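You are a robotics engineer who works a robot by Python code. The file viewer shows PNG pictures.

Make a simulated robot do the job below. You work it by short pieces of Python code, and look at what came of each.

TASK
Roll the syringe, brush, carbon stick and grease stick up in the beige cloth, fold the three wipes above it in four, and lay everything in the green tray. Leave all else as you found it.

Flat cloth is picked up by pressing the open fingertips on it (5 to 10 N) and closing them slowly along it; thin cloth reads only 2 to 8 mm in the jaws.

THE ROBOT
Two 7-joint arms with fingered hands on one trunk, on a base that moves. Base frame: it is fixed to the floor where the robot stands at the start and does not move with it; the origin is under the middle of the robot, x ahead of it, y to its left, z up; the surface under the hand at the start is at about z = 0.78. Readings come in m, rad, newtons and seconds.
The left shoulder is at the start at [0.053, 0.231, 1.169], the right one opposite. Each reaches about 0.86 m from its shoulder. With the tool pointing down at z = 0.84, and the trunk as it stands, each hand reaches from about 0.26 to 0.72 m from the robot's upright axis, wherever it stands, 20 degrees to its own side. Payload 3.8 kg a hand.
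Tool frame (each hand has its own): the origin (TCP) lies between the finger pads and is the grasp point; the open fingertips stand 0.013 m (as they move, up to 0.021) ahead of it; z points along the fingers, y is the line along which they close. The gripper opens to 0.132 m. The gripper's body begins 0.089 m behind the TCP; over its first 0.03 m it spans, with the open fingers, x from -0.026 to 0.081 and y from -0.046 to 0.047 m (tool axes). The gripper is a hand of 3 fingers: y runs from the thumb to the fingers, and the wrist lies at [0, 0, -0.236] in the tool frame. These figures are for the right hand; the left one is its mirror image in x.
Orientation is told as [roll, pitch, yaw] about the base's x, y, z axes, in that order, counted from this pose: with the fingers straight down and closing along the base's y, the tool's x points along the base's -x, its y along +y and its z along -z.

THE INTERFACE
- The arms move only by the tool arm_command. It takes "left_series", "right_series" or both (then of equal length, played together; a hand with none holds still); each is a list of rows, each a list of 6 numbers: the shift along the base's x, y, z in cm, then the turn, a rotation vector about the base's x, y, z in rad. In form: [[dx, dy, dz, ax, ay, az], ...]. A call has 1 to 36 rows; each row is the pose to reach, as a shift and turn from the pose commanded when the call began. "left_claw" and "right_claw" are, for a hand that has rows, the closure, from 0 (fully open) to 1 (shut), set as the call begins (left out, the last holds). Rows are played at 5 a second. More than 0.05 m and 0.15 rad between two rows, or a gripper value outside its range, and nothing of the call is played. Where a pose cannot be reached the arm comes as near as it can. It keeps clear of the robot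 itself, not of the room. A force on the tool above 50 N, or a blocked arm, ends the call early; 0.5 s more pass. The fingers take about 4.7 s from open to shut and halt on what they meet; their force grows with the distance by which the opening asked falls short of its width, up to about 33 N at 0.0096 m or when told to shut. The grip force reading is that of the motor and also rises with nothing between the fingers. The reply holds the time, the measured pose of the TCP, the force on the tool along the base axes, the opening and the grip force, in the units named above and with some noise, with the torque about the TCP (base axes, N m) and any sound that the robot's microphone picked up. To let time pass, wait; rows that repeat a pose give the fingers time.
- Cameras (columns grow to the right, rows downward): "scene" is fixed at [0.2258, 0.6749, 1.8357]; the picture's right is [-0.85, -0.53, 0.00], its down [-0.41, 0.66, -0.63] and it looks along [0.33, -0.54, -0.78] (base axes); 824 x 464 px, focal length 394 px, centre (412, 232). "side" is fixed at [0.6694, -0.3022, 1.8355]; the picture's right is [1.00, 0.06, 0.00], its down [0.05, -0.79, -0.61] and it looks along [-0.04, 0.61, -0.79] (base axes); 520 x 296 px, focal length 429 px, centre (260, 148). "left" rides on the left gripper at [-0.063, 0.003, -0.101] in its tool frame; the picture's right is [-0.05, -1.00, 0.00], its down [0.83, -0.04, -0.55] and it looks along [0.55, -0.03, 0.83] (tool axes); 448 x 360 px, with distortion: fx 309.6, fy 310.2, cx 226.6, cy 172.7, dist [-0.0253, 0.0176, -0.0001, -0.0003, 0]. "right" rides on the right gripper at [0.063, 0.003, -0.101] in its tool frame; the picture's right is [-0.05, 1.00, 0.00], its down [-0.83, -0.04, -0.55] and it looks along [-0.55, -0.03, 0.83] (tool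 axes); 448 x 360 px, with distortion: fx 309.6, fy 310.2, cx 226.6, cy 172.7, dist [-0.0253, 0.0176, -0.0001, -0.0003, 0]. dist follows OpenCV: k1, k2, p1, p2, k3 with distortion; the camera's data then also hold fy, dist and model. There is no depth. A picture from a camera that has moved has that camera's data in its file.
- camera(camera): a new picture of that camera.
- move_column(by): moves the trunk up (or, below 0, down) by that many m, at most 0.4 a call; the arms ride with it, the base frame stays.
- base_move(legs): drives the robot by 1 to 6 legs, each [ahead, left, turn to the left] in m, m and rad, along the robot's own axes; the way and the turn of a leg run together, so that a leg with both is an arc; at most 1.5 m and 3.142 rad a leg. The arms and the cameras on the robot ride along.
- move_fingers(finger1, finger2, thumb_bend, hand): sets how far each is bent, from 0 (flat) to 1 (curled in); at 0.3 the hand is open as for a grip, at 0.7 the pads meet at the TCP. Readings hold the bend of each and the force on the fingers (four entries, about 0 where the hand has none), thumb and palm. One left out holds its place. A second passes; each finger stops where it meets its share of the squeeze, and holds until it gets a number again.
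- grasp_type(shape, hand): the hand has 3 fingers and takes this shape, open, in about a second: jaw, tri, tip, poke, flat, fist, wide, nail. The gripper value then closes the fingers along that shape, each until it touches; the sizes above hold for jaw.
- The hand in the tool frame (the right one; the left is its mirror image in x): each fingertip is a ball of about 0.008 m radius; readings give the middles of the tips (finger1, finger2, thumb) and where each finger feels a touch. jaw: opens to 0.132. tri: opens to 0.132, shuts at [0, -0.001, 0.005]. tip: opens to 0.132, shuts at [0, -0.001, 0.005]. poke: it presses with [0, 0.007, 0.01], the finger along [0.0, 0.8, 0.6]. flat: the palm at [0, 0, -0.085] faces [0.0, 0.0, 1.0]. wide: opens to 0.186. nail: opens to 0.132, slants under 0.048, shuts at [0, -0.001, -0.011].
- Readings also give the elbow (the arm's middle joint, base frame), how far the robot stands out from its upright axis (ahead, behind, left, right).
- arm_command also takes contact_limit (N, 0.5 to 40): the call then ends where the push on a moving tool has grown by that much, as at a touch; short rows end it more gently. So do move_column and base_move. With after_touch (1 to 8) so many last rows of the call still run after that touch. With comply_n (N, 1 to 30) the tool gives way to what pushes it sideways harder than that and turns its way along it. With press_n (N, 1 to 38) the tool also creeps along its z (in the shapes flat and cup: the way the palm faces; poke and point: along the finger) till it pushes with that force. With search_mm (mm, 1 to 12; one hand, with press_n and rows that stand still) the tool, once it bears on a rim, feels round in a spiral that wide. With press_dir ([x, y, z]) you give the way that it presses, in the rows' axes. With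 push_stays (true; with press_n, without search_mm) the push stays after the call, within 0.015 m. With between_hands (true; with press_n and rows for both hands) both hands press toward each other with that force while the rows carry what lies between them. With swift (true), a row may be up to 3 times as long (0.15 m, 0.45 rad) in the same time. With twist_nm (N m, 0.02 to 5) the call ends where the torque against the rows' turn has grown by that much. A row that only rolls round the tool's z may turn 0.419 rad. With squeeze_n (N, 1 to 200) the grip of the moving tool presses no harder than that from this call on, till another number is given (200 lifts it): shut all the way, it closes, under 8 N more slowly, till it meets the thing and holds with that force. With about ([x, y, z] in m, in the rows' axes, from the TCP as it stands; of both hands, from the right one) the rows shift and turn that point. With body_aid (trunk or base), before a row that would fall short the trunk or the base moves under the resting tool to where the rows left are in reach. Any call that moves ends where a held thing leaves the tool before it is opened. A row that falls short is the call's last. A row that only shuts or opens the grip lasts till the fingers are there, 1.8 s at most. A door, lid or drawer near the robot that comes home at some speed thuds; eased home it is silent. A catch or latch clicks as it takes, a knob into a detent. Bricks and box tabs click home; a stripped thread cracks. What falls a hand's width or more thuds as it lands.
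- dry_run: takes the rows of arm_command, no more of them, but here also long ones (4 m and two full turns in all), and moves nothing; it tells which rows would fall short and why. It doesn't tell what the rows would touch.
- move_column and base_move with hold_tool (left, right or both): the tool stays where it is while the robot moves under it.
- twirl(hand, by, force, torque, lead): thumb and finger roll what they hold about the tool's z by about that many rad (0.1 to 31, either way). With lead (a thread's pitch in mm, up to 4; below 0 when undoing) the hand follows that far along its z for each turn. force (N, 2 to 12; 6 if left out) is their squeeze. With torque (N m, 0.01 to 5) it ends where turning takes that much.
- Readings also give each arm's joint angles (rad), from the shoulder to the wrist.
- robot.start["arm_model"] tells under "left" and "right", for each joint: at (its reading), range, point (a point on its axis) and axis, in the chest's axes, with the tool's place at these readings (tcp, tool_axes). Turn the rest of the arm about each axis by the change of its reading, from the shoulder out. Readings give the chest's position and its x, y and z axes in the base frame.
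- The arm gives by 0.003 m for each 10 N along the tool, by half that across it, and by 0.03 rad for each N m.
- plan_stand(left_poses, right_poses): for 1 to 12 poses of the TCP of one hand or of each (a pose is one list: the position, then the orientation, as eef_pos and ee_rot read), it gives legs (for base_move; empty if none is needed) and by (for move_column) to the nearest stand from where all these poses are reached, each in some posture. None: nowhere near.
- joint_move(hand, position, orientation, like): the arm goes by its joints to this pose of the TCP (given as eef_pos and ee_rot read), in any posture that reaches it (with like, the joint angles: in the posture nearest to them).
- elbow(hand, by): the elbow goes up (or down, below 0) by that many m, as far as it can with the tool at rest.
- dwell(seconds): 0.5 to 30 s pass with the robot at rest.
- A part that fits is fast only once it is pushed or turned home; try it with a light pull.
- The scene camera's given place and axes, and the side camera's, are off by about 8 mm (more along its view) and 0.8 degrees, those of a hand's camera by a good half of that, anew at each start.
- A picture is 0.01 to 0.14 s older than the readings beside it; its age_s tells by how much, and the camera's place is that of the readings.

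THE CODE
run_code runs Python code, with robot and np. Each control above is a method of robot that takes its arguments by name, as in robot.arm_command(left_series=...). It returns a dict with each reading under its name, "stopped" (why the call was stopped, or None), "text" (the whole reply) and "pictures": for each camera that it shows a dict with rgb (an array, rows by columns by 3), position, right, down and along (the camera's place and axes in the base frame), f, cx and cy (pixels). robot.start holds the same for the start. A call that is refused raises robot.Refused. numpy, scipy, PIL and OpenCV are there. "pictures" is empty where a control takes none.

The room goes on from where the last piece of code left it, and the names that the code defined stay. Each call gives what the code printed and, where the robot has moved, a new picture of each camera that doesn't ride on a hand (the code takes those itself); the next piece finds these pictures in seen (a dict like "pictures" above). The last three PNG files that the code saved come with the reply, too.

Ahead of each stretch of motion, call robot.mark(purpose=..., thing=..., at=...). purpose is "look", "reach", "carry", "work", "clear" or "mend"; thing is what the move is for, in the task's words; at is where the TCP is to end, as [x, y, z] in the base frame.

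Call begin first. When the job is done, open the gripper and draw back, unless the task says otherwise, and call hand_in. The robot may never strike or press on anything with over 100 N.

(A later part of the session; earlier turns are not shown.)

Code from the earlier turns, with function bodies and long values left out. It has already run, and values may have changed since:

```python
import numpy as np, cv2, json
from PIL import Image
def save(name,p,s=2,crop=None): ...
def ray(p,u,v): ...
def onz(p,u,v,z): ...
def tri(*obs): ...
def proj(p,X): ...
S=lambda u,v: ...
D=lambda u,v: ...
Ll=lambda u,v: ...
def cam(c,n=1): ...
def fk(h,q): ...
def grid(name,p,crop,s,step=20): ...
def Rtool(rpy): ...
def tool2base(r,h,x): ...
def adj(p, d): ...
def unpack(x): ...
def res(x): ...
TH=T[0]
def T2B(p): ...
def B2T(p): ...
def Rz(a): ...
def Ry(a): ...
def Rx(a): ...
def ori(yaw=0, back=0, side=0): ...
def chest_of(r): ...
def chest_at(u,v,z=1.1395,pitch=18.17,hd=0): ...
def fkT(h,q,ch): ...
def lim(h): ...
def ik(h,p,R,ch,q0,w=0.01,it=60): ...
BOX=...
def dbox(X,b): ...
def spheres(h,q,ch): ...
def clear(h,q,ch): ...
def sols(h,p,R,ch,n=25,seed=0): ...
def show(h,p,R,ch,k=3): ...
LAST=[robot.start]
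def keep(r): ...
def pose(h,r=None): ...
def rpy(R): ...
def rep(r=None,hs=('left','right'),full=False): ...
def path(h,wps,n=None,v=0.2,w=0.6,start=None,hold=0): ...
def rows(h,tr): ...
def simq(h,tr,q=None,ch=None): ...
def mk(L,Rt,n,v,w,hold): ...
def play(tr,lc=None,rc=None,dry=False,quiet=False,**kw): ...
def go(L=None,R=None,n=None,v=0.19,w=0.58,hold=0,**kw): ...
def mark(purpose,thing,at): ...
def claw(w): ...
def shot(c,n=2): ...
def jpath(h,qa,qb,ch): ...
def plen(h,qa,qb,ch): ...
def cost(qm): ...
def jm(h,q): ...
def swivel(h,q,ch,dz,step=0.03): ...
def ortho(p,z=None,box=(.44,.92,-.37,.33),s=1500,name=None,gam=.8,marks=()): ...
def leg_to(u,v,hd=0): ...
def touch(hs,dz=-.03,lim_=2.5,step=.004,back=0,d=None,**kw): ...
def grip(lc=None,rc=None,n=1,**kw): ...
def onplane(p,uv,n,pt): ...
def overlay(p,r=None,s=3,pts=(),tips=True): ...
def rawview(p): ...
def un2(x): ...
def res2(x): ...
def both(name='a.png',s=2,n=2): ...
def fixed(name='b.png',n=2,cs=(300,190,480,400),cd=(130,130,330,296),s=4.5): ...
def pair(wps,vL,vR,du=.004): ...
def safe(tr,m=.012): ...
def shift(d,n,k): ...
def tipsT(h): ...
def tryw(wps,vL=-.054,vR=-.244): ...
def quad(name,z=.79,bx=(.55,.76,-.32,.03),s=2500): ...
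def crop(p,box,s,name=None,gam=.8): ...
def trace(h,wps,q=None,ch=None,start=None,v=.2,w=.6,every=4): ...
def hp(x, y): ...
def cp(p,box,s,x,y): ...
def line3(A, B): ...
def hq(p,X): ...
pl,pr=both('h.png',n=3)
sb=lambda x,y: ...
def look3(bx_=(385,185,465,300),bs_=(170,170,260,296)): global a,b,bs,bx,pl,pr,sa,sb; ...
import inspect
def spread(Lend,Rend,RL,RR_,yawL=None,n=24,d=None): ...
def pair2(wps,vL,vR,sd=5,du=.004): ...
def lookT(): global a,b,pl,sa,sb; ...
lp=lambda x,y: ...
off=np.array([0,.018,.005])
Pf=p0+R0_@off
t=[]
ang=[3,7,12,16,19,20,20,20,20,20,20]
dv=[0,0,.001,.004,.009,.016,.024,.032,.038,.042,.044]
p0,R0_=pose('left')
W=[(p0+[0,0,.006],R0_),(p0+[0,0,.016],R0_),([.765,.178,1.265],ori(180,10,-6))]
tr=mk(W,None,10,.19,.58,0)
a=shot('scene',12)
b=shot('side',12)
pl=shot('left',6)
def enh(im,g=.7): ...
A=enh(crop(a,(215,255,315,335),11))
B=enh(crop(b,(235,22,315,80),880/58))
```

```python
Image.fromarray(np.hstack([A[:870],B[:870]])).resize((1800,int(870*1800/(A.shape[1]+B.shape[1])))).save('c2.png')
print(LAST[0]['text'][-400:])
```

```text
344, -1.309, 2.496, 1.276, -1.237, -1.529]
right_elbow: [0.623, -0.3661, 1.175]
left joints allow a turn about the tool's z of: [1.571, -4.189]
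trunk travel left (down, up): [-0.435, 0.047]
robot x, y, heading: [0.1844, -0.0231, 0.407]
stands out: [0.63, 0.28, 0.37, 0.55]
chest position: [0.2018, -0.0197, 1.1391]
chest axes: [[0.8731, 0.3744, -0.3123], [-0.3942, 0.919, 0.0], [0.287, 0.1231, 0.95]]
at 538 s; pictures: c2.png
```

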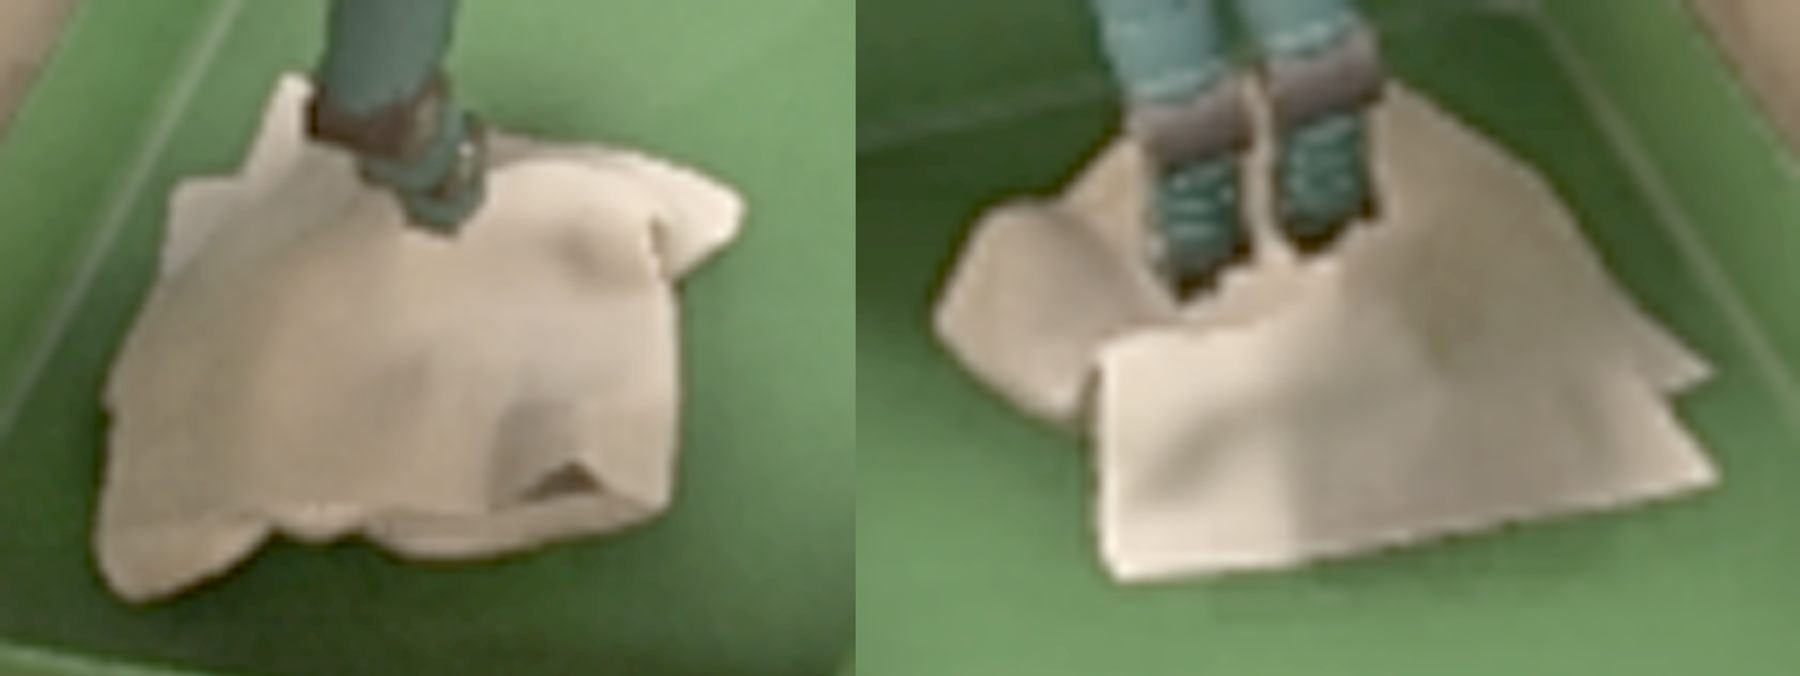

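```python
for sep,sd in [(.085,0),(.085,4),(.085,8),(.07,8),(.07,12),(.06,15)]:
    L=[([.56,.1,1.30],ori(120,20,0)),([.54,.05,1.05],ori(90,8,sd)),([.57,-.09+sep/2,.86],ori(90,0,sd))]
    Rr=[([.55,-.25,.9],ori(90,5,-sd))]*2+[([.57,-.09-sep/2,.86],ori(90,0,-sd))]
    tx=robot.dry_run(left_series=rows('left',[(np.array(p),R) for p,R in L]),right_series=rows('right',[(np.array(p),R) for p,R in Rr]))['text']
    print(sep,sd,[l for l in tx.split('\n') if 'fingertips' not in l])
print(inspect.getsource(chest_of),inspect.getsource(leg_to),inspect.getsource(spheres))
```

```text
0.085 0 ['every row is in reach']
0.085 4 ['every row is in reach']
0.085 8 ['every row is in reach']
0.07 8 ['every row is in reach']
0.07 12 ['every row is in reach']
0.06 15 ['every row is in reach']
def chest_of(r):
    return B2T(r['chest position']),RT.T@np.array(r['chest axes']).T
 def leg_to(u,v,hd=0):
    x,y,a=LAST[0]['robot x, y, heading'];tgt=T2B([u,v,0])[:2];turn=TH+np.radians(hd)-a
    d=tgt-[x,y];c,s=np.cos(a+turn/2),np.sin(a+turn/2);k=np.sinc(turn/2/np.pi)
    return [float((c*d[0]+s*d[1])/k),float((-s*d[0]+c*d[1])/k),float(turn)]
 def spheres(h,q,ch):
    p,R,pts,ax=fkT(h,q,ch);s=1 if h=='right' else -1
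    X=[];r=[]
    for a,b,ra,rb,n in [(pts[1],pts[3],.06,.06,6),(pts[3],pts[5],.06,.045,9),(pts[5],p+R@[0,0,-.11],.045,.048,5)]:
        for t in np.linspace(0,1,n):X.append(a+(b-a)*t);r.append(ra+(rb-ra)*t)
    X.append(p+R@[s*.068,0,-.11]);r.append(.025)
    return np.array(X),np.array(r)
at 538 s; pictures: scene, side
```

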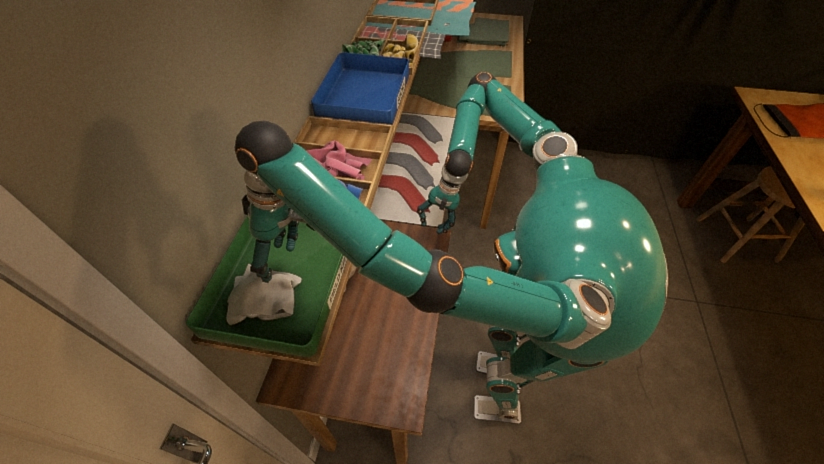

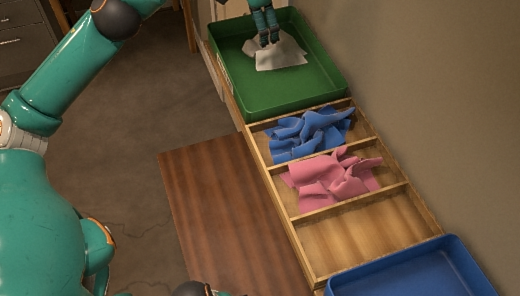

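```python
mark('mend','white wipe',pose('left')[0])
r=keep(robot.base_move(legs=[leg_to(.19,.17)],hold_tool='left'));rep(r)
x,y,h_=r['robot x, y, heading'];print(B2T([x,y,0]),np.degrees(h_-TH),r['stands out'])
lookT()
```

```text
t 542.6 stopped None 
  left [0.765  0.1752 1.2649] z [ 0.18  0.1  -0.98] y [-0.   -0.99 -0.1 ] F [-0.4 -0.3  0.4] w 0.0577 gf 0.1 ff [0.0, 0.0, 0.0, 0.0, 0.0, 0.1] 
     q [ 2.48  0.45 -1.3   0.49  1.64 -2.01 -1.  ] elb [0.51 0.29 1.34] (0.107, 'tray')
  right [ 0.5534 -0.0399  0.9001] z [ 0.24  0.17 -0.96] y [-0.97  0.05 -0.24] F [ 0.7 -0.3 -1.2] w 0.0354 gf 0.0 ff [0.0, 0.0, 0.0, 0.0, 0.0, 0.1] 
     q [ 1.61  1.35 -1.31  2.5   1.28 -1.24 -1.53] elb [ 0.45 -0.37  1.17] (0.115, 'shelf')
  >> cut short: leg 1
[0.1833 0.1141 0.    ] 0.20034239534861864 [0.6, 0.28, 0.3, 0.55]
at 543 s; pictures: scene, side, a.png, h.png
```

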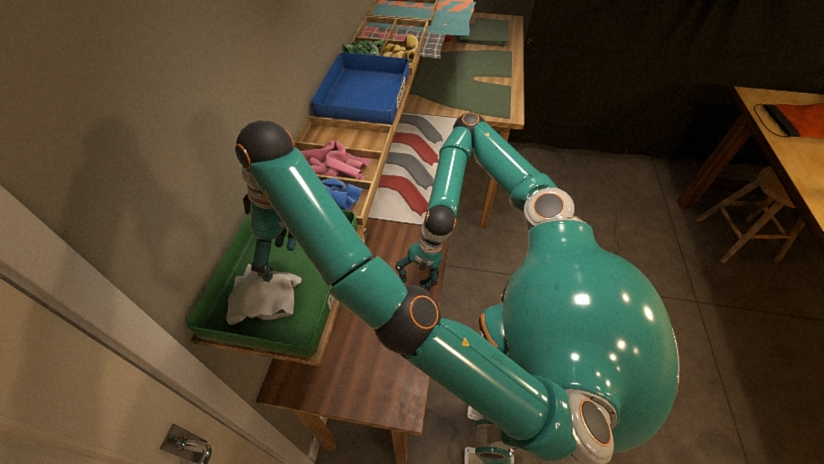

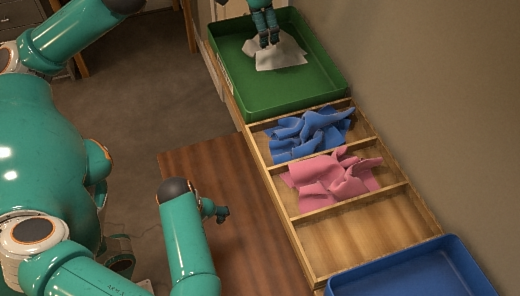

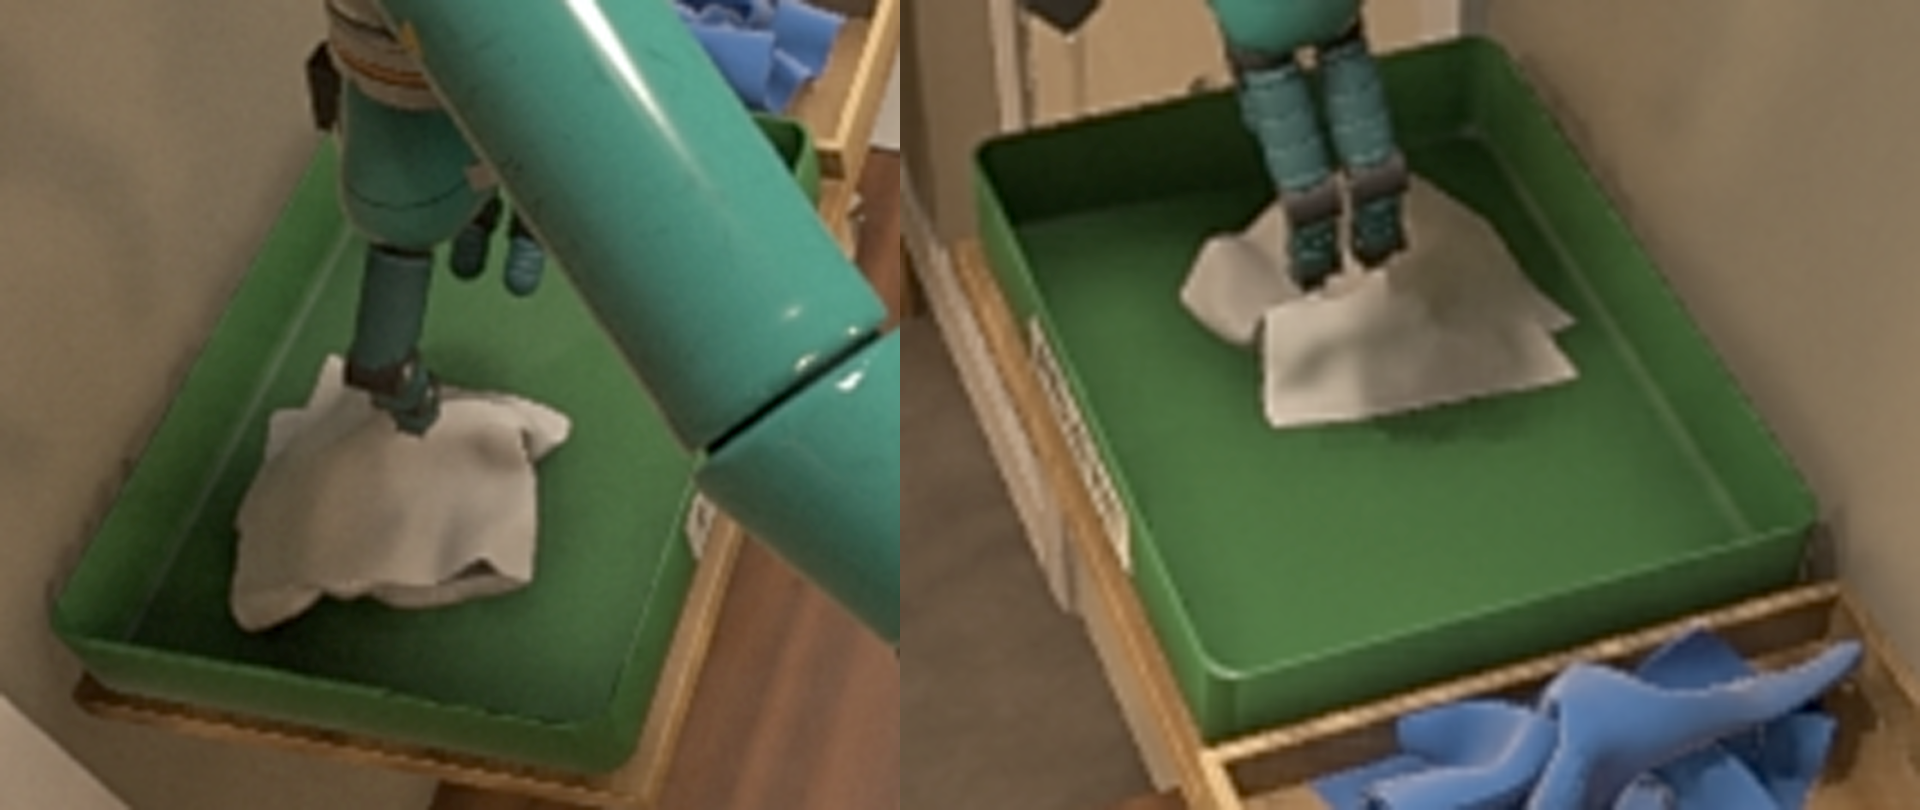

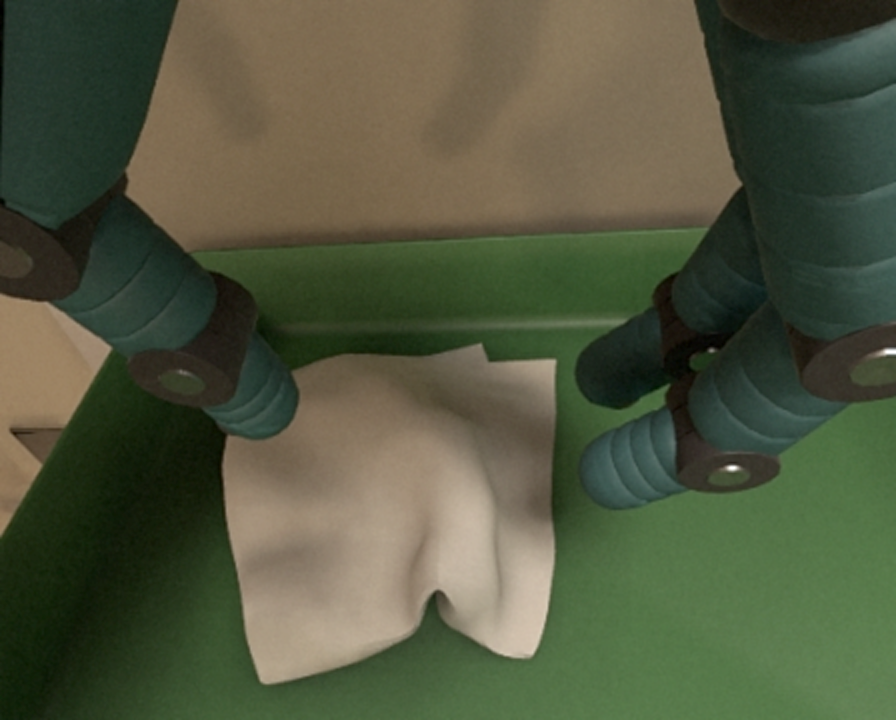

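```python
def chest_at(u,v):
    x,y,h_=LAST[0]['robot x, y, heading'];b0=B2T([x,y,0]);c,Rc=chest_of(LAST[0]);return (c+[u-b0[0],v-b0[1],0],Rc)
UP=[([.56,-.02,1.05],ori(90,12,-8)),([.575,.03,1.21],ori(90,14,-10)),([.64,.09,1.275],ori(90,14,-12)),([.745,.155,1.25],ori(90,8,-12))]
for ch,nm in[(None,'now'),(chest_at(.19,.17),'.19,.17')]:
    print(nm)
    q,t=trace('right',UP+[([.762,.165,1.18],ori(90,0,-12))],ch=ch,every=0);print(np.round(q,2))
    q,t=trace('right',[([.80,.17,1.29],ori(90,25,-10)),([.855,.18,1.285],ori(90,38,-8))],ch=ch,q=q,start=t[-1],every=0);print(np.round(q,2))
    q,t=trace('left',[([.75,.222,1.24],ori(100,10,10)),([.755,.222,1.18],ori(90,0,12))],ch=ch,every=0);print(np.round(q,2))
    q,t=trace('left',[([.80,.25,1.29],ori(90,25,10)),([.855,.265,1.285],ori(90,38,8))],ch=ch,q=q,start=t[-1],every=0);print(np.round(q,2))
```

```text
now
right 20 worst (0.023, 'tray')
[ 2.33  0.28 -1.07  0.35  1.72 -1.87 -2.45]
right 8 worst (0.037, 'tray')
[ 2.49  0.25 -1.31  0.35  1.53 -1.45 -2.43]
left 17 worst (0.023, 'tray')
[ 2.17  0.82 -1.14  0.99  1.9  -1.87 -2.36]
left 8 worst (0.037, 'tray')
[ 2.29  0.93 -1.19  1.09  1.51 -1.51 -2.4 ]
.19,.17
right 20 worst (0.023, 'tray')
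[ 2.19  0.52 -0.95  0.78  1.69 -1.92 -2.29]
right 8 worst (0.037, 'tray')
[ 2.36  0.51 -1.09  0.81  1.33 -1.56 -2.28]
left 17 worst (0.023, 'tray')
[ 2.23  0.72 -1.21  0.96  1.95 -1.82 -2.29]
left 8 worst (0.037, 'tray')
[ 2.36  0.84 -1.28  1.07  1.55 -1.48 -2.3 ]
at 543 s; pictures: none, as the robot has not moved
```

```python
def hand_sph(h,p,R,w):
    s=1 if h=='right' else -1;e=w/2;S=[]
    for x,sg in((0,-1),(.012,1),(-.012,1)):
        pts=[(sg*(e+.009),.005,.008),(sg*(.021+.93*e),-.011,.010),(sg*(.043+.6*e),-.041,.012),(sg*.035,-.09,.012)]
        for (y0,z0,r0),(y1,z1,r1) in zip(pts,pts[1:]):
            for t in(0,.33,.66):S.append((x,y0+(y1-y0)*t,z0+(z1-z0)*t,r0+(r1-r0)*t))
    for y in(-.02,0,.02):
        for z in(-.105,-.125):S.append((0,y,z,.029))
    for z in np.linspace(-.14,-.24,5):S.append((0,0,z,.04))
    S+=[(s*.068,0,-.11,.018),(s*.045,0,-.115,.015),(-s*.036,0,-.15,.014),(-s*.036,0,-.13,.012)]
    S=np.array(S);return p+S[:,:3]@R.T,S[:,3]
def gap(tr,wl,wr):
    n=max(len(t) for t in tr.values());g=[]
    for i in range(n):
        A,ra=hand_sph('left',*(tr['left'][i] if 'left' in tr else pose('left')),wl);B,rb=hand_sph('right',*(tr['right'][i] if 'right' in tr else pose('right')),wr)
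        g.append((np.linalg.norm(A[:,None]-B[None],axis=2)-ra[:,None]-rb[None]).min())
    return round(min(g),3),int(np.argmin(g))
def traygap(h,t,w):
    g=9
    for p,R in t:
        X,r_=hand_sph(h,p,R,w)
        for bx_ in [([.668,0,1.16],[.675,.304,1.219]),([.887,0,1.16],[.95,.304,1.219]),([.668,-.002,1.16],[.9,.005,1.219]),([.668,.299,1.16],[.9,.306,1.219]),BOX['wall'],([.66,-2,1.135],[.92,.315,1.16])]:
            g=min(g,(dbox(X,bx_)-r_).min())
    return round(float(g),3)
print('crease',onz(*lp(530,657),1.165),onz(*lp(262,683),1.167))
Lw=[([.765,.225,1.265],ori(125,11,6)),([.755,.232,1.255],ori(90,10,12)),([.752,.226,1.235],ori(90,6,12))]
Rw=[([.56,-.02,1.05],ori(90,12,-8)),([.575,.02,1.21],ori(90,16,-10)),([.64,.075,1.28],ori(90,16,-12)),([.735,.14,1.265],ori(90,11,-12)),([.758,.16,1.235],ori(90,6,-12))]
tr=mk(Lw,Rw,23,.19,.58,0);print(gap(tr,.05,.036),traygap('left',tr['left'],.05),traygap('right',tr['right'],.036))
if safe(tr) and gap(tr,.05,.036)[0]>.012:
    mark('mend','white wipe',[.758,.19,1.18]);play(tr,lc=claw(.036))
    look3((195,235,335,350),(225,0,335,100))
```

```text
crease [0.7496 0.1564 1.165 ] [0.7391 0.2357 1.167 ]
(np.float64(0.025), 22) 0.027 0.034
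  sim left 23 (array([ 2.27,  0.84, -1.12,  0.98,  1.86, -1.89, -2.35]), array([0.52, 0.43, 1.31]), (0.077, 'tray'), np.float64(0.0002))
  sim right 23 (array([ 2.42,  0.33, -1.13,  0.39,  1.76, -1.86, -2.42]), array([ 0.51, -0.03,  1.32]), (0.075, 'shelf'), np.float64(0.0002))
t 547.6 stopped None 
  left [0.7524 0.227  1.2349] z [ 0.11 -0.21 -0.97] y [-0.99 -0.02 -0.1 ] F [-0.1  0.2  0.1] w 0.0365 gf 0.1 ff [0.0, 0.0, 0.0, 0.0, 0.0, 0.0] 
     q [ 2.27  0.84 -1.13  0.98  1.87 -1.88 -2.35] elb [0.52 0.43 1.31] (0.077, 'tray')
  right [0.7583 0.1605 1.2346] z [ 0.1   0.2  -0.97] y [-0.99  0.02 -0.1 ] F [ 0.6 -0.3 -0.5] w 0.0354 gf 0.1 ff [0.1, 0.0, 0.0, 0.1, 0.0, 0.0] 
     q [ 2.43  0.33 -1.17  0.39  1.79 -1.86 -2.42] elb [ 0.51 -0.03  1.32] (0.077, 'tray')
  >> left joints allow a turn about the tool's z of: [0.698, -5.76] | right joints allow a turn about the tool's z of: [5.585, -0.524]
at 548 s; pictures: scene, side, h.png
```

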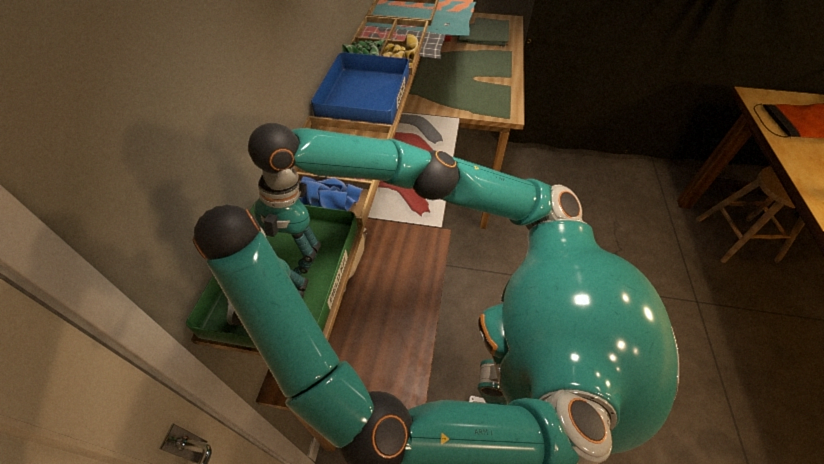

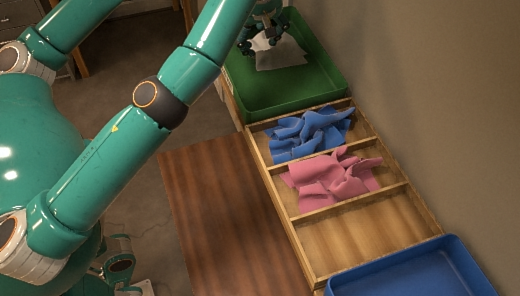

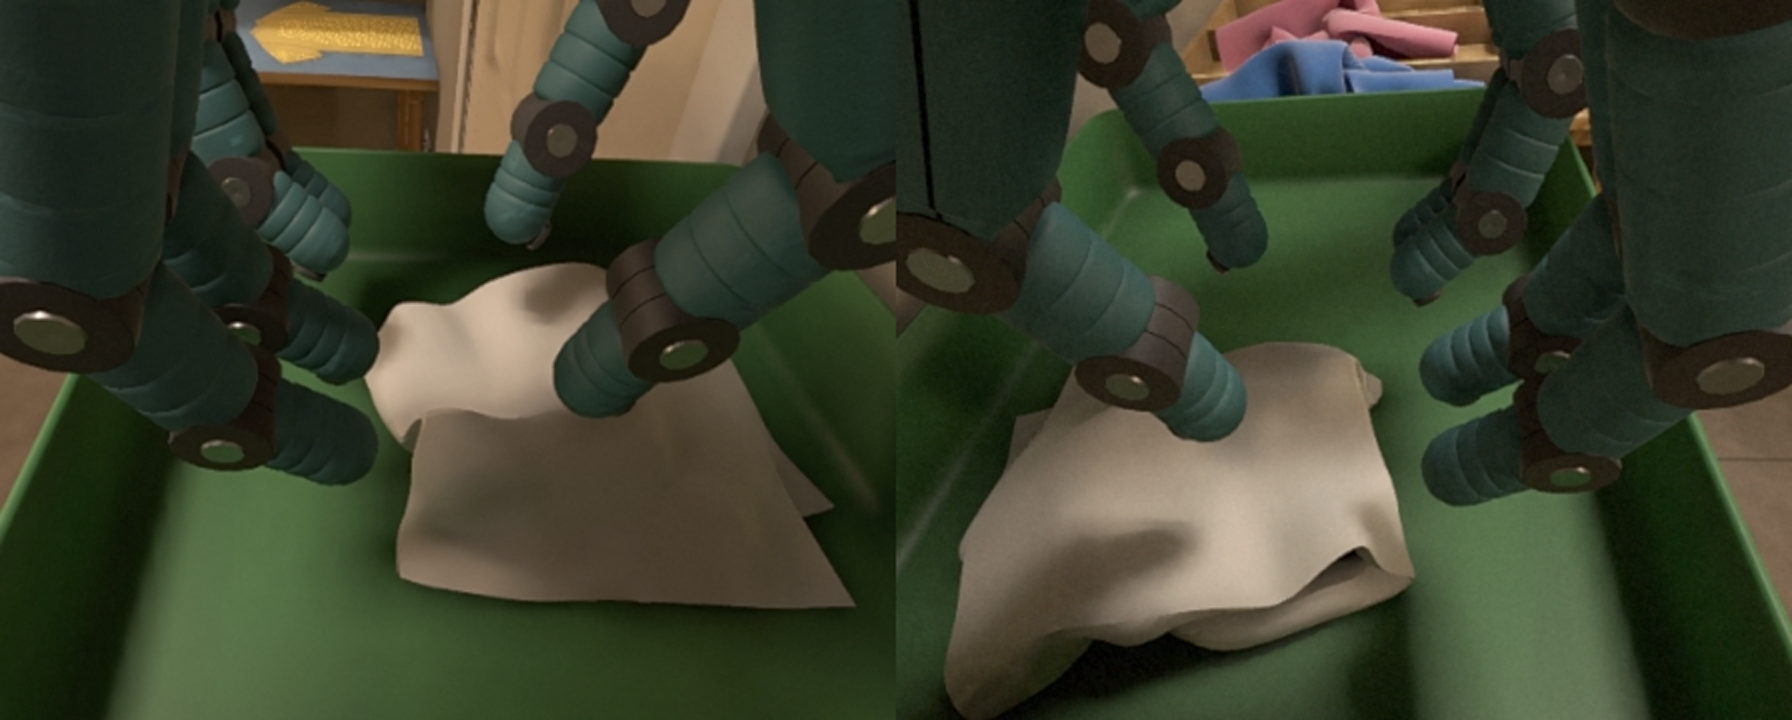

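```python
print('R cam: creaseR',onz(*hp(399,574),1.166),'creaseL',onz(*hp(366,377),1.167))
print('L cam: creaseL',onz(*hp(1414,577),1.167),'creaseR',onz(*hp(1381,392),1.166))
print('tri',tri(hp(366,377),hp(1414,577)),tri(hp(422,418),hp(1360,362)))
print('left thumb in R cam',hq(pr,tipsT('left')[2]),'right thumb in L cam',hq(pl,tipsT('right')[2]))
print('bump',tri(hp(405,303),hp(1362,548)))
print('far',onz(*hp(855,605),1.165),onz(*hp(832,509),1.165))
```

```text
R cam: creaseR [0.7475 0.1548 1.166 ] creaseL [0.7386 0.2269 1.167 ]
L cam: creaseL [0.737  0.2299 1.167 ] creaseR [0.7481 0.1593 1.166 ]
tri (array([0.7378, 0.2289, 1.165 ]), [0.0007906257035938066, 0.0007906257035938094]) (array([0.7525, 0.1798, 1.1998]), [0.00034446078785015484, 0.0003444607878502818])
left thumb in R cam [[517. 206.]] right thumb in L cam [[1243.  231.]]
bump (array([0.7502, 0.236 , 1.1921]), [0.0009918463452086425, 0.000991846345208593])
far [0.8729 0.1411 1.165 ] [0.8834 0.1717 1.165 ]
at 548 s; pictures: none, as the robot has not moved
```

```python
Lw=[([.752,.225,1.205],ori(90,1,12)),([.752,.224,1.186],ori(90,0,12))]
Rw=[([.761,.164,1.205],ori(90,1,-12)),([.761,.166,1.186],ori(90,0,-12))]
tr=mk(Lw,Rw,7,.19,.58,0);print(gap(tr,.036,.036),traygap('left',tr['left'],.036),traygap('right',tr['right'],.036))
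if safe(tr) and gap(tr,.036,.036)[0]>.01:
    mark('mend','white wipe',[.757,.195,1.18]);play(tr)
    r=keep(robot.arm_command(left_series=[[0]*6]*4,right_series=[[0]*6]*4,press_n=6,press_dir=[0,0,-1]));rep(r)
    pl,pr=both('h.png',n=3)
```

```text
(np.float64(0.018), 6) 0.011 0.011
  sim left 7 (array([ 2.18,  0.83, -1.14,  0.99,  1.91, -1.88, -2.35]), array([0.53, 0.43, 1.28]), (0.029, 'tray'), np.float64(0.0001))
  sim right 7 (array([ 2.37,  0.26, -1.22,  0.28,  1.86, -1.87, -2.49]), array([ 0.52, -0.01,  1.29]), (0.029, 'tray'), np.float64(0.0024))
at 548 s; pictures: none, as the robot has not moved
```

```python
Rw2=Rw+[([.761,.166,1.176],ori(90,0,-12))]
play(mk(Lw,Rw2,8,.19,.58,0),dry=True)
c,Rc=chest_of(LAST[0])
for dz in(0,.04):
    q,t=trace('right',Rw2,ch=(c+[0,0,dz],Rc),every=0);print(dz,np.round(q,2))
```

```text
left 8 rows; sim (array([ 2.18,  0.83, -1.14,  0.99,  1.91, -1.88, -2.35]), array([0.53, 0.43, 1.28]), (0.029, 'tray'), np.float64(0.0001))
right 8 rows; sim (array([ 2.33,  0.32, -1.21,  0.44,  1.87, -1.83, -2.41]), array([ 0.53, -0.03,  1.29]), (0.019, 'tray'), np.float64(0.0024))
every row is in reach
left fingertips at the last pose, as now bent (base frame): [[0.577, 0.499, 1.179], [0.586, 0.477, 1.183], [0.63, 0.509, 1.182]]
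right fingertips at the last pose, as now bent (base frame): [[0.617, 0.43, 1.169], [0.608, 0.452, 1.174], [0.659, 0.461, 1.172]]
right 3 worst (0.019, 'tray')
0 [ 2.32  0.32 -1.15  0.44  1.81 -1.84 -2.41]
right 3 worst (0.019, 'tray')
0.04 [ 2.22  0.41 -1.16  0.7   1.82 -1.76 -2.29]
at 548 s; pictures: scene, side
```

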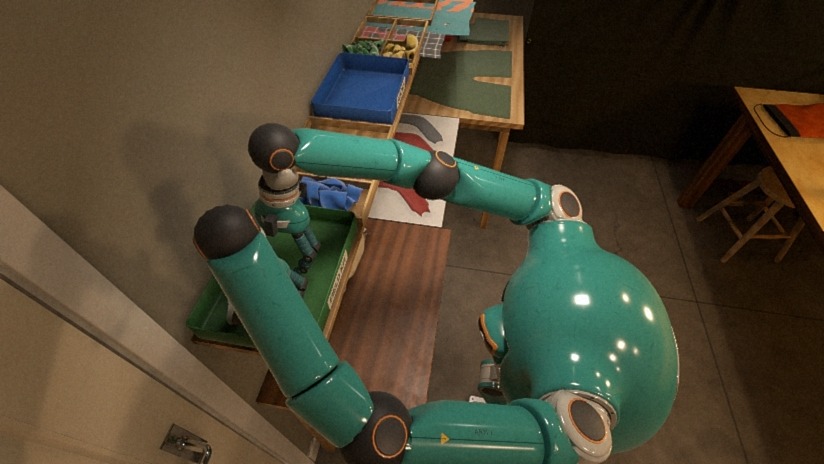

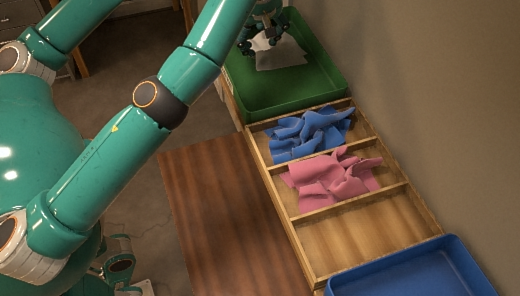

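```python
Lw=[([.752,.225,1.205],ori(90,3,12)),([.752,.224,1.186],ori(90,0,12))]
Rw=[([.76,.164,1.205],ori(90,3.5,-12)),([.761,.166,1.186],ori(90,.5,-12))]
tr=mk(Lw,Rw,7,.19,.58,0);safe(tr)
mark('mend','white wipe',[.757,.195,1.18]);play(tr)
r=keep(robot.arm_command(left_series=[[0]*6]*4,right_series=[[0]*6]*4,press_n=6,press_dir=[0,0,-1]));rep(r)
pl,pr=both('h.png',n=3)
```

```text
sim left 7 (array([ 2.18,  0.83, -1.14,  0.99,  1.91, -1.88, -2.35]), array([0.53, 0.43, 1.28]), (0.029, 'tray'), np.float64(0.0001))
  sim right 7 (array([ 2.35,  0.3 , -1.16,  0.38,  1.81, -1.86, -2.44]), array([ 0.53, -0.02,  1.29]), (0.029, 'tray'), np.float64(0.0002))
t 549.4 stopped None 
  left [0.7517 0.2233 1.1863] z [ 0.   -0.2  -0.98] y [-1. -0.  0.] F [-0.1  0.3  0.7] w 0.0368 gf 0.1 ff [0.0, 0.0, 0.1, 0.1, 0.0, 0.0] 
     q [ 2.18  0.82 -1.13  1.    1.89 -1.89 -2.35] elb [0.54 0.43 1.28] (0.029, 'tray')
  right [0.7613 0.1653 1.1867] z [ 0.01  0.21 -0.98] y [-1.    0.   -0.01] F [ 1.2 -0.6 -0.2] w 0.0354 gf 0.0 ff [0.0, 0.0, 0.1, 0.1, 0.0, 0.1] 
     q [ 2.34  0.31 -1.14  0.4   1.8  -1.86 -2.42] elb [ 0.53 -0.03  1.29] (0.029, 'tray')
  >> left joints allow a turn about the tool's z of: [0.698, -5.585] | right joints allow a turn about the tool's z of: [5.585, -0.524]
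t 550.7 stopped None 
  left [0.7512 0.2233 1.1831] z [ 0.01 -0.21 -0.98] y [-1. -0. -0.] F [ 0.  -0.2  7.3] w 0.0357 gf 0.1 ff [1.2, 0.0, 0.0, 0.0, 0.0, 0.0] 
     q [ 2.17  0.83 -1.12  1.01  1.89 -1.88 -2.34] elb [0.54 0.43 1.28] (0.025, 'tray')
  right [0.7597 0.1662 1.1828] z [ 0.01  0.21 -0.98] y [-1.    0.01 -0.01] F [1.3 0.1 6.7] w 0.036 gf 0.0 ff [4.2, 0.0, 0.1, 0.1, 0.0, 0.1] 
     q [ 2.32  0.33 -1.13  0.47  1.8  -1.84 -2.39] elb [ 0.53 -0.04  1.29] (0.025, 'tray')
  >> left joints allow a turn about the tool's z of: [0.698, -5.76] | right joints allow a turn about the tool's z of: [5.411, -0.524]
at 551 s; pictures: scene, side, h.png
```

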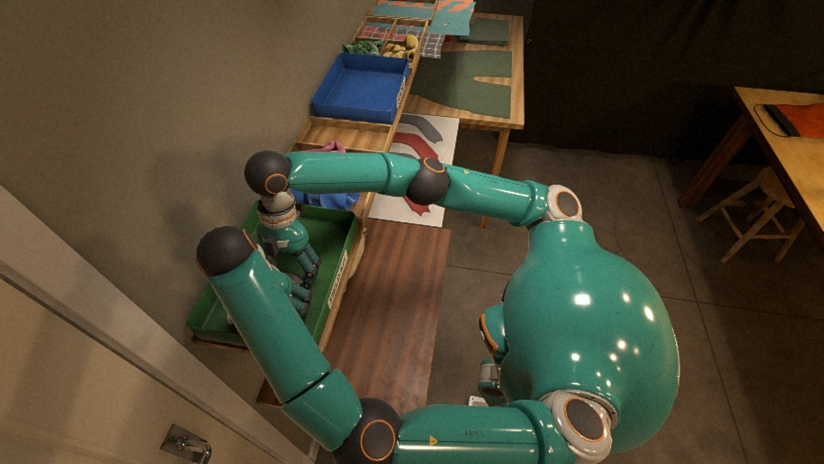

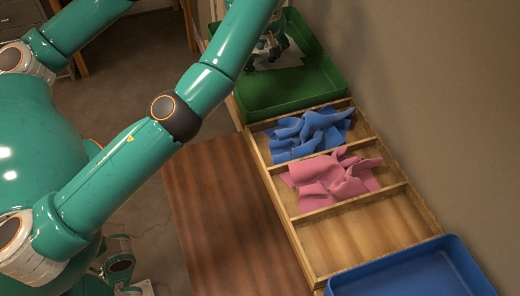

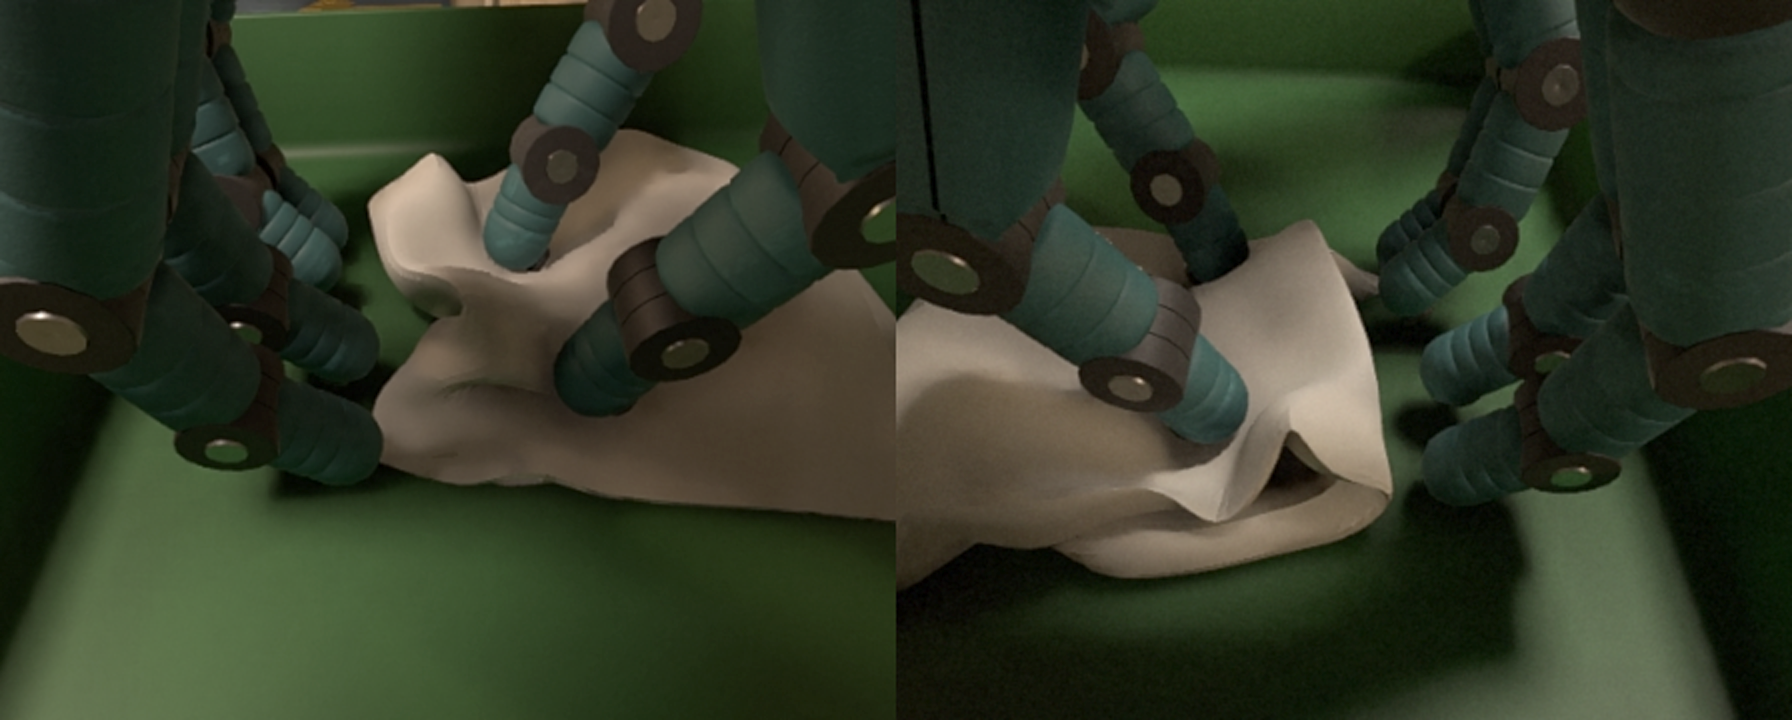

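```python
r=keep(robot.arm_command(left_series=[[0]*6]*7,right_series=[[0]*6]*7,press_n=5,press_dir=[0,0,-1],left_claw=1.,right_claw=1.,squeeze_n=20));rep(r)
pl,pr=both('h.png',n=3)
```

```text
t 554.8 stopped None 
  left [0.7513 0.223  1.1836] z [ 0.   -0.2  -0.98] y [-1. -0. -0.] F [ 0.2 -0.5  6.1] w 0.0 gf 20.0 ff [2.9, 0.0, 0.0, 0.0, 0.0, 0.0] 
     q [ 2.17  0.82 -1.12  1.01  1.89 -1.88 -2.34] elb [0.54 0.43 1.28] (0.026, 'tray')
  right [0.7595 0.1668 1.1838] z [ 0.01  0.21 -0.98] y [-1.    0.   -0.01] F [-0.6  0.5  4.4] w 0.0023 gf 20.3 ff [0.0, 0.0, 0.0, 0.0, 0.0, 0.0] 
     q [ 2.32  0.33 -1.13  0.46  1.8  -1.84 -2.39] elb [ 0.53 -0.03  1.29] (0.026, 'tray')
  >> left joints allow a turn about the tool's z of: [0.698, -5.76] | right joints allow a turn about the tool's z of: [5.411, -0.524]
at 555 s; pictures: scene, side, h.png
```

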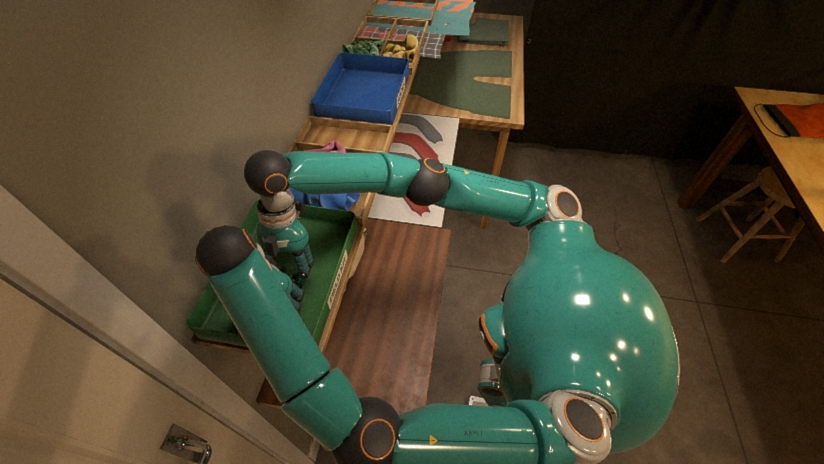

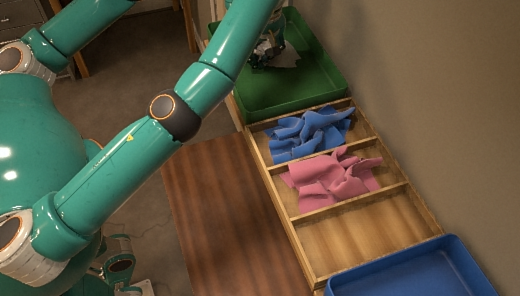

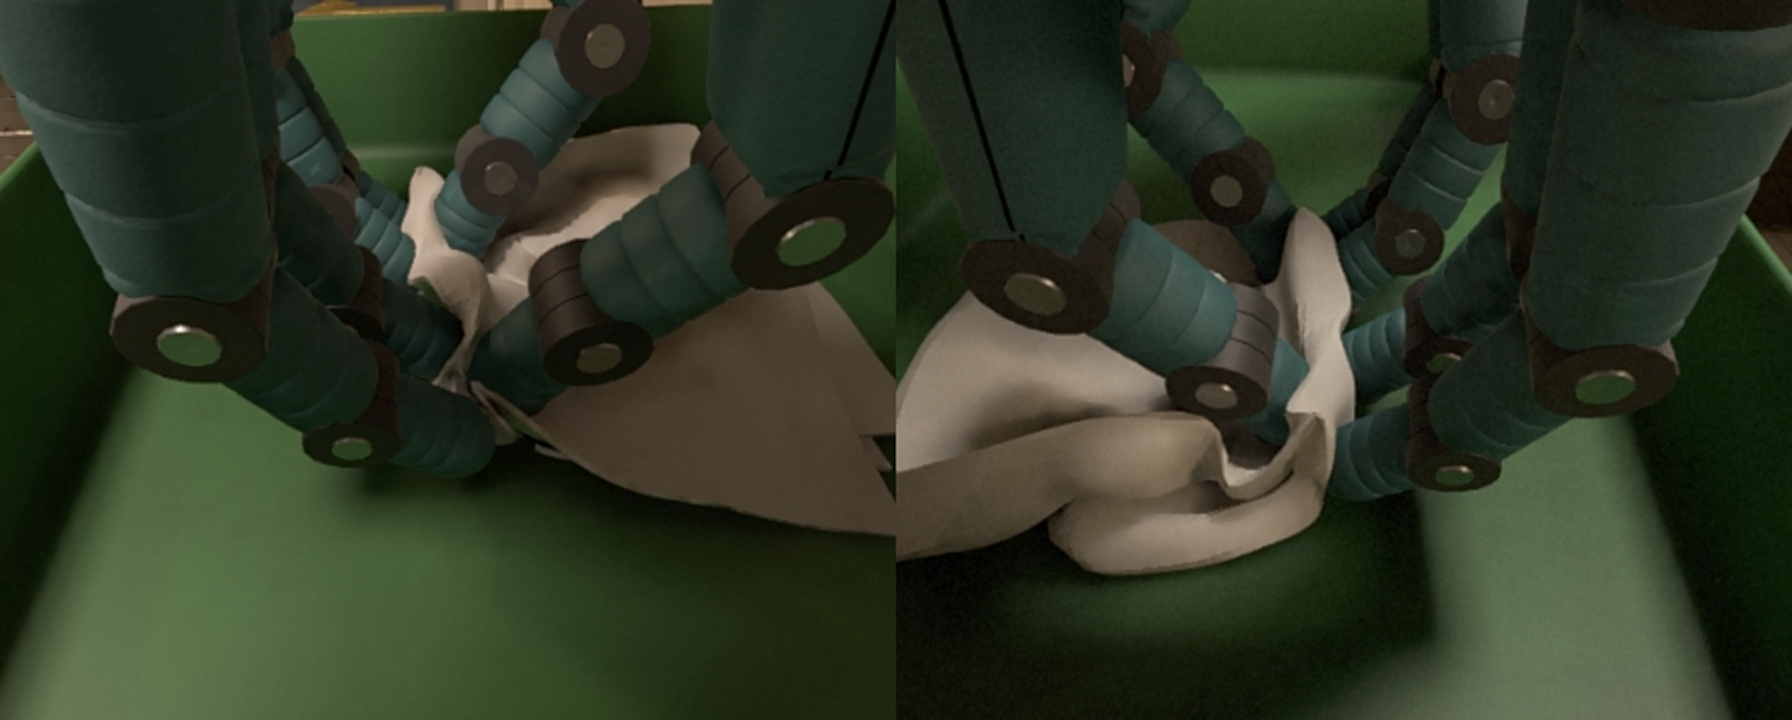

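```python
Lw=[([.757,.228,1.215],ori(90,5,11)),([.785,.245,1.28],ori(90,22,7)),([.838,.260,1.305],ori(90,38,3))]
Rw=[([.762,.166,1.215],ori(90,6,-12)),([.785,.170,1.28],ori(90,24,-12)),([.838,.173,1.305],ori(90,38,-12))]
tr=mk(Lw,Rw,13,.19,.58,0);print(gap(tr,0,0),traygap('left',tr['left'],0),traygap('right',tr['right'],0))
if safe(tr):
    mark('mend','white wipe',[.838,.217,1.305]);play(tr)
```

```text
(np.float64(0.017), 0) 0.014 0.013
  sim left 13 (array([ 2.35,  0.9 , -1.2 ,  1.08,  1.47, -1.6 , -2.41]), array([0.51, 0.44, 1.33]), (0.048, 'tray'), np.float64(0.0))
  sim right 13 (array([ 2.48,  0.4 , -1.24,  0.61,  1.51, -1.48, -2.28]), array([ 0.5 , -0.04,  1.34]), (0.047, 'tray'), np.float64(0.0001))
t 557.9 stopped None 
  left [0.838  0.2577 1.3033] z [ 0.61 -0.04 -0.79] y [-0.79 -0.03 -0.61] F [-0.5 -5.1  0.4] w 0.0 gf 20.1 ff [0.0, 0.0, 0.0, 0.1, 0.0, 0.1] 
     q [ 2.35  0.89 -1.19  1.07  1.47 -1.61 -2.42] elb [0.51 0.44 1.33] (0.083, 'wall')
  right [0.8382 0.1746 1.3017] z [ 0.61  0.16 -0.77] y [-0.79  0.12 -0.6 ] F [ 1.   5.9 -2.6] w 0.0006 gf 19.6 ff [0.1, 0.1, 0.0, 0.0, 0.0, 0.1] 
     q [ 2.46  0.39 -1.19  0.62  1.46 -1.49 -2.27] elb [ 0.51 -0.04  1.33] (0.084, 'wall')
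  >> left joints allow a turn about the tool's z of: [0.524, -5.411] | right joints allow a turn about the tool's z of: [5.236, -0.698]
at 558 s; pictures: scene, side
```

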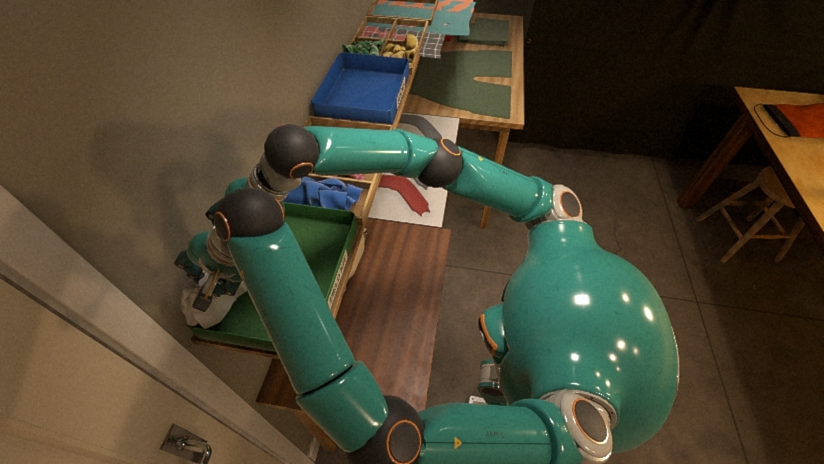

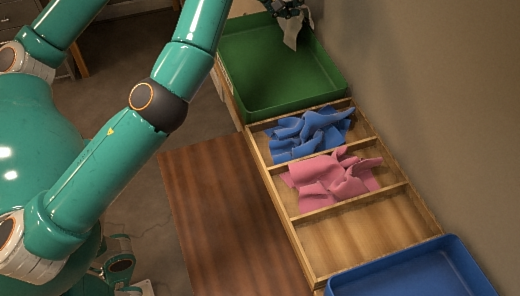

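```python
look3((175,215,335,350),(225,0,335,100))
```

```text
at 558 s; pictures: h.png
```

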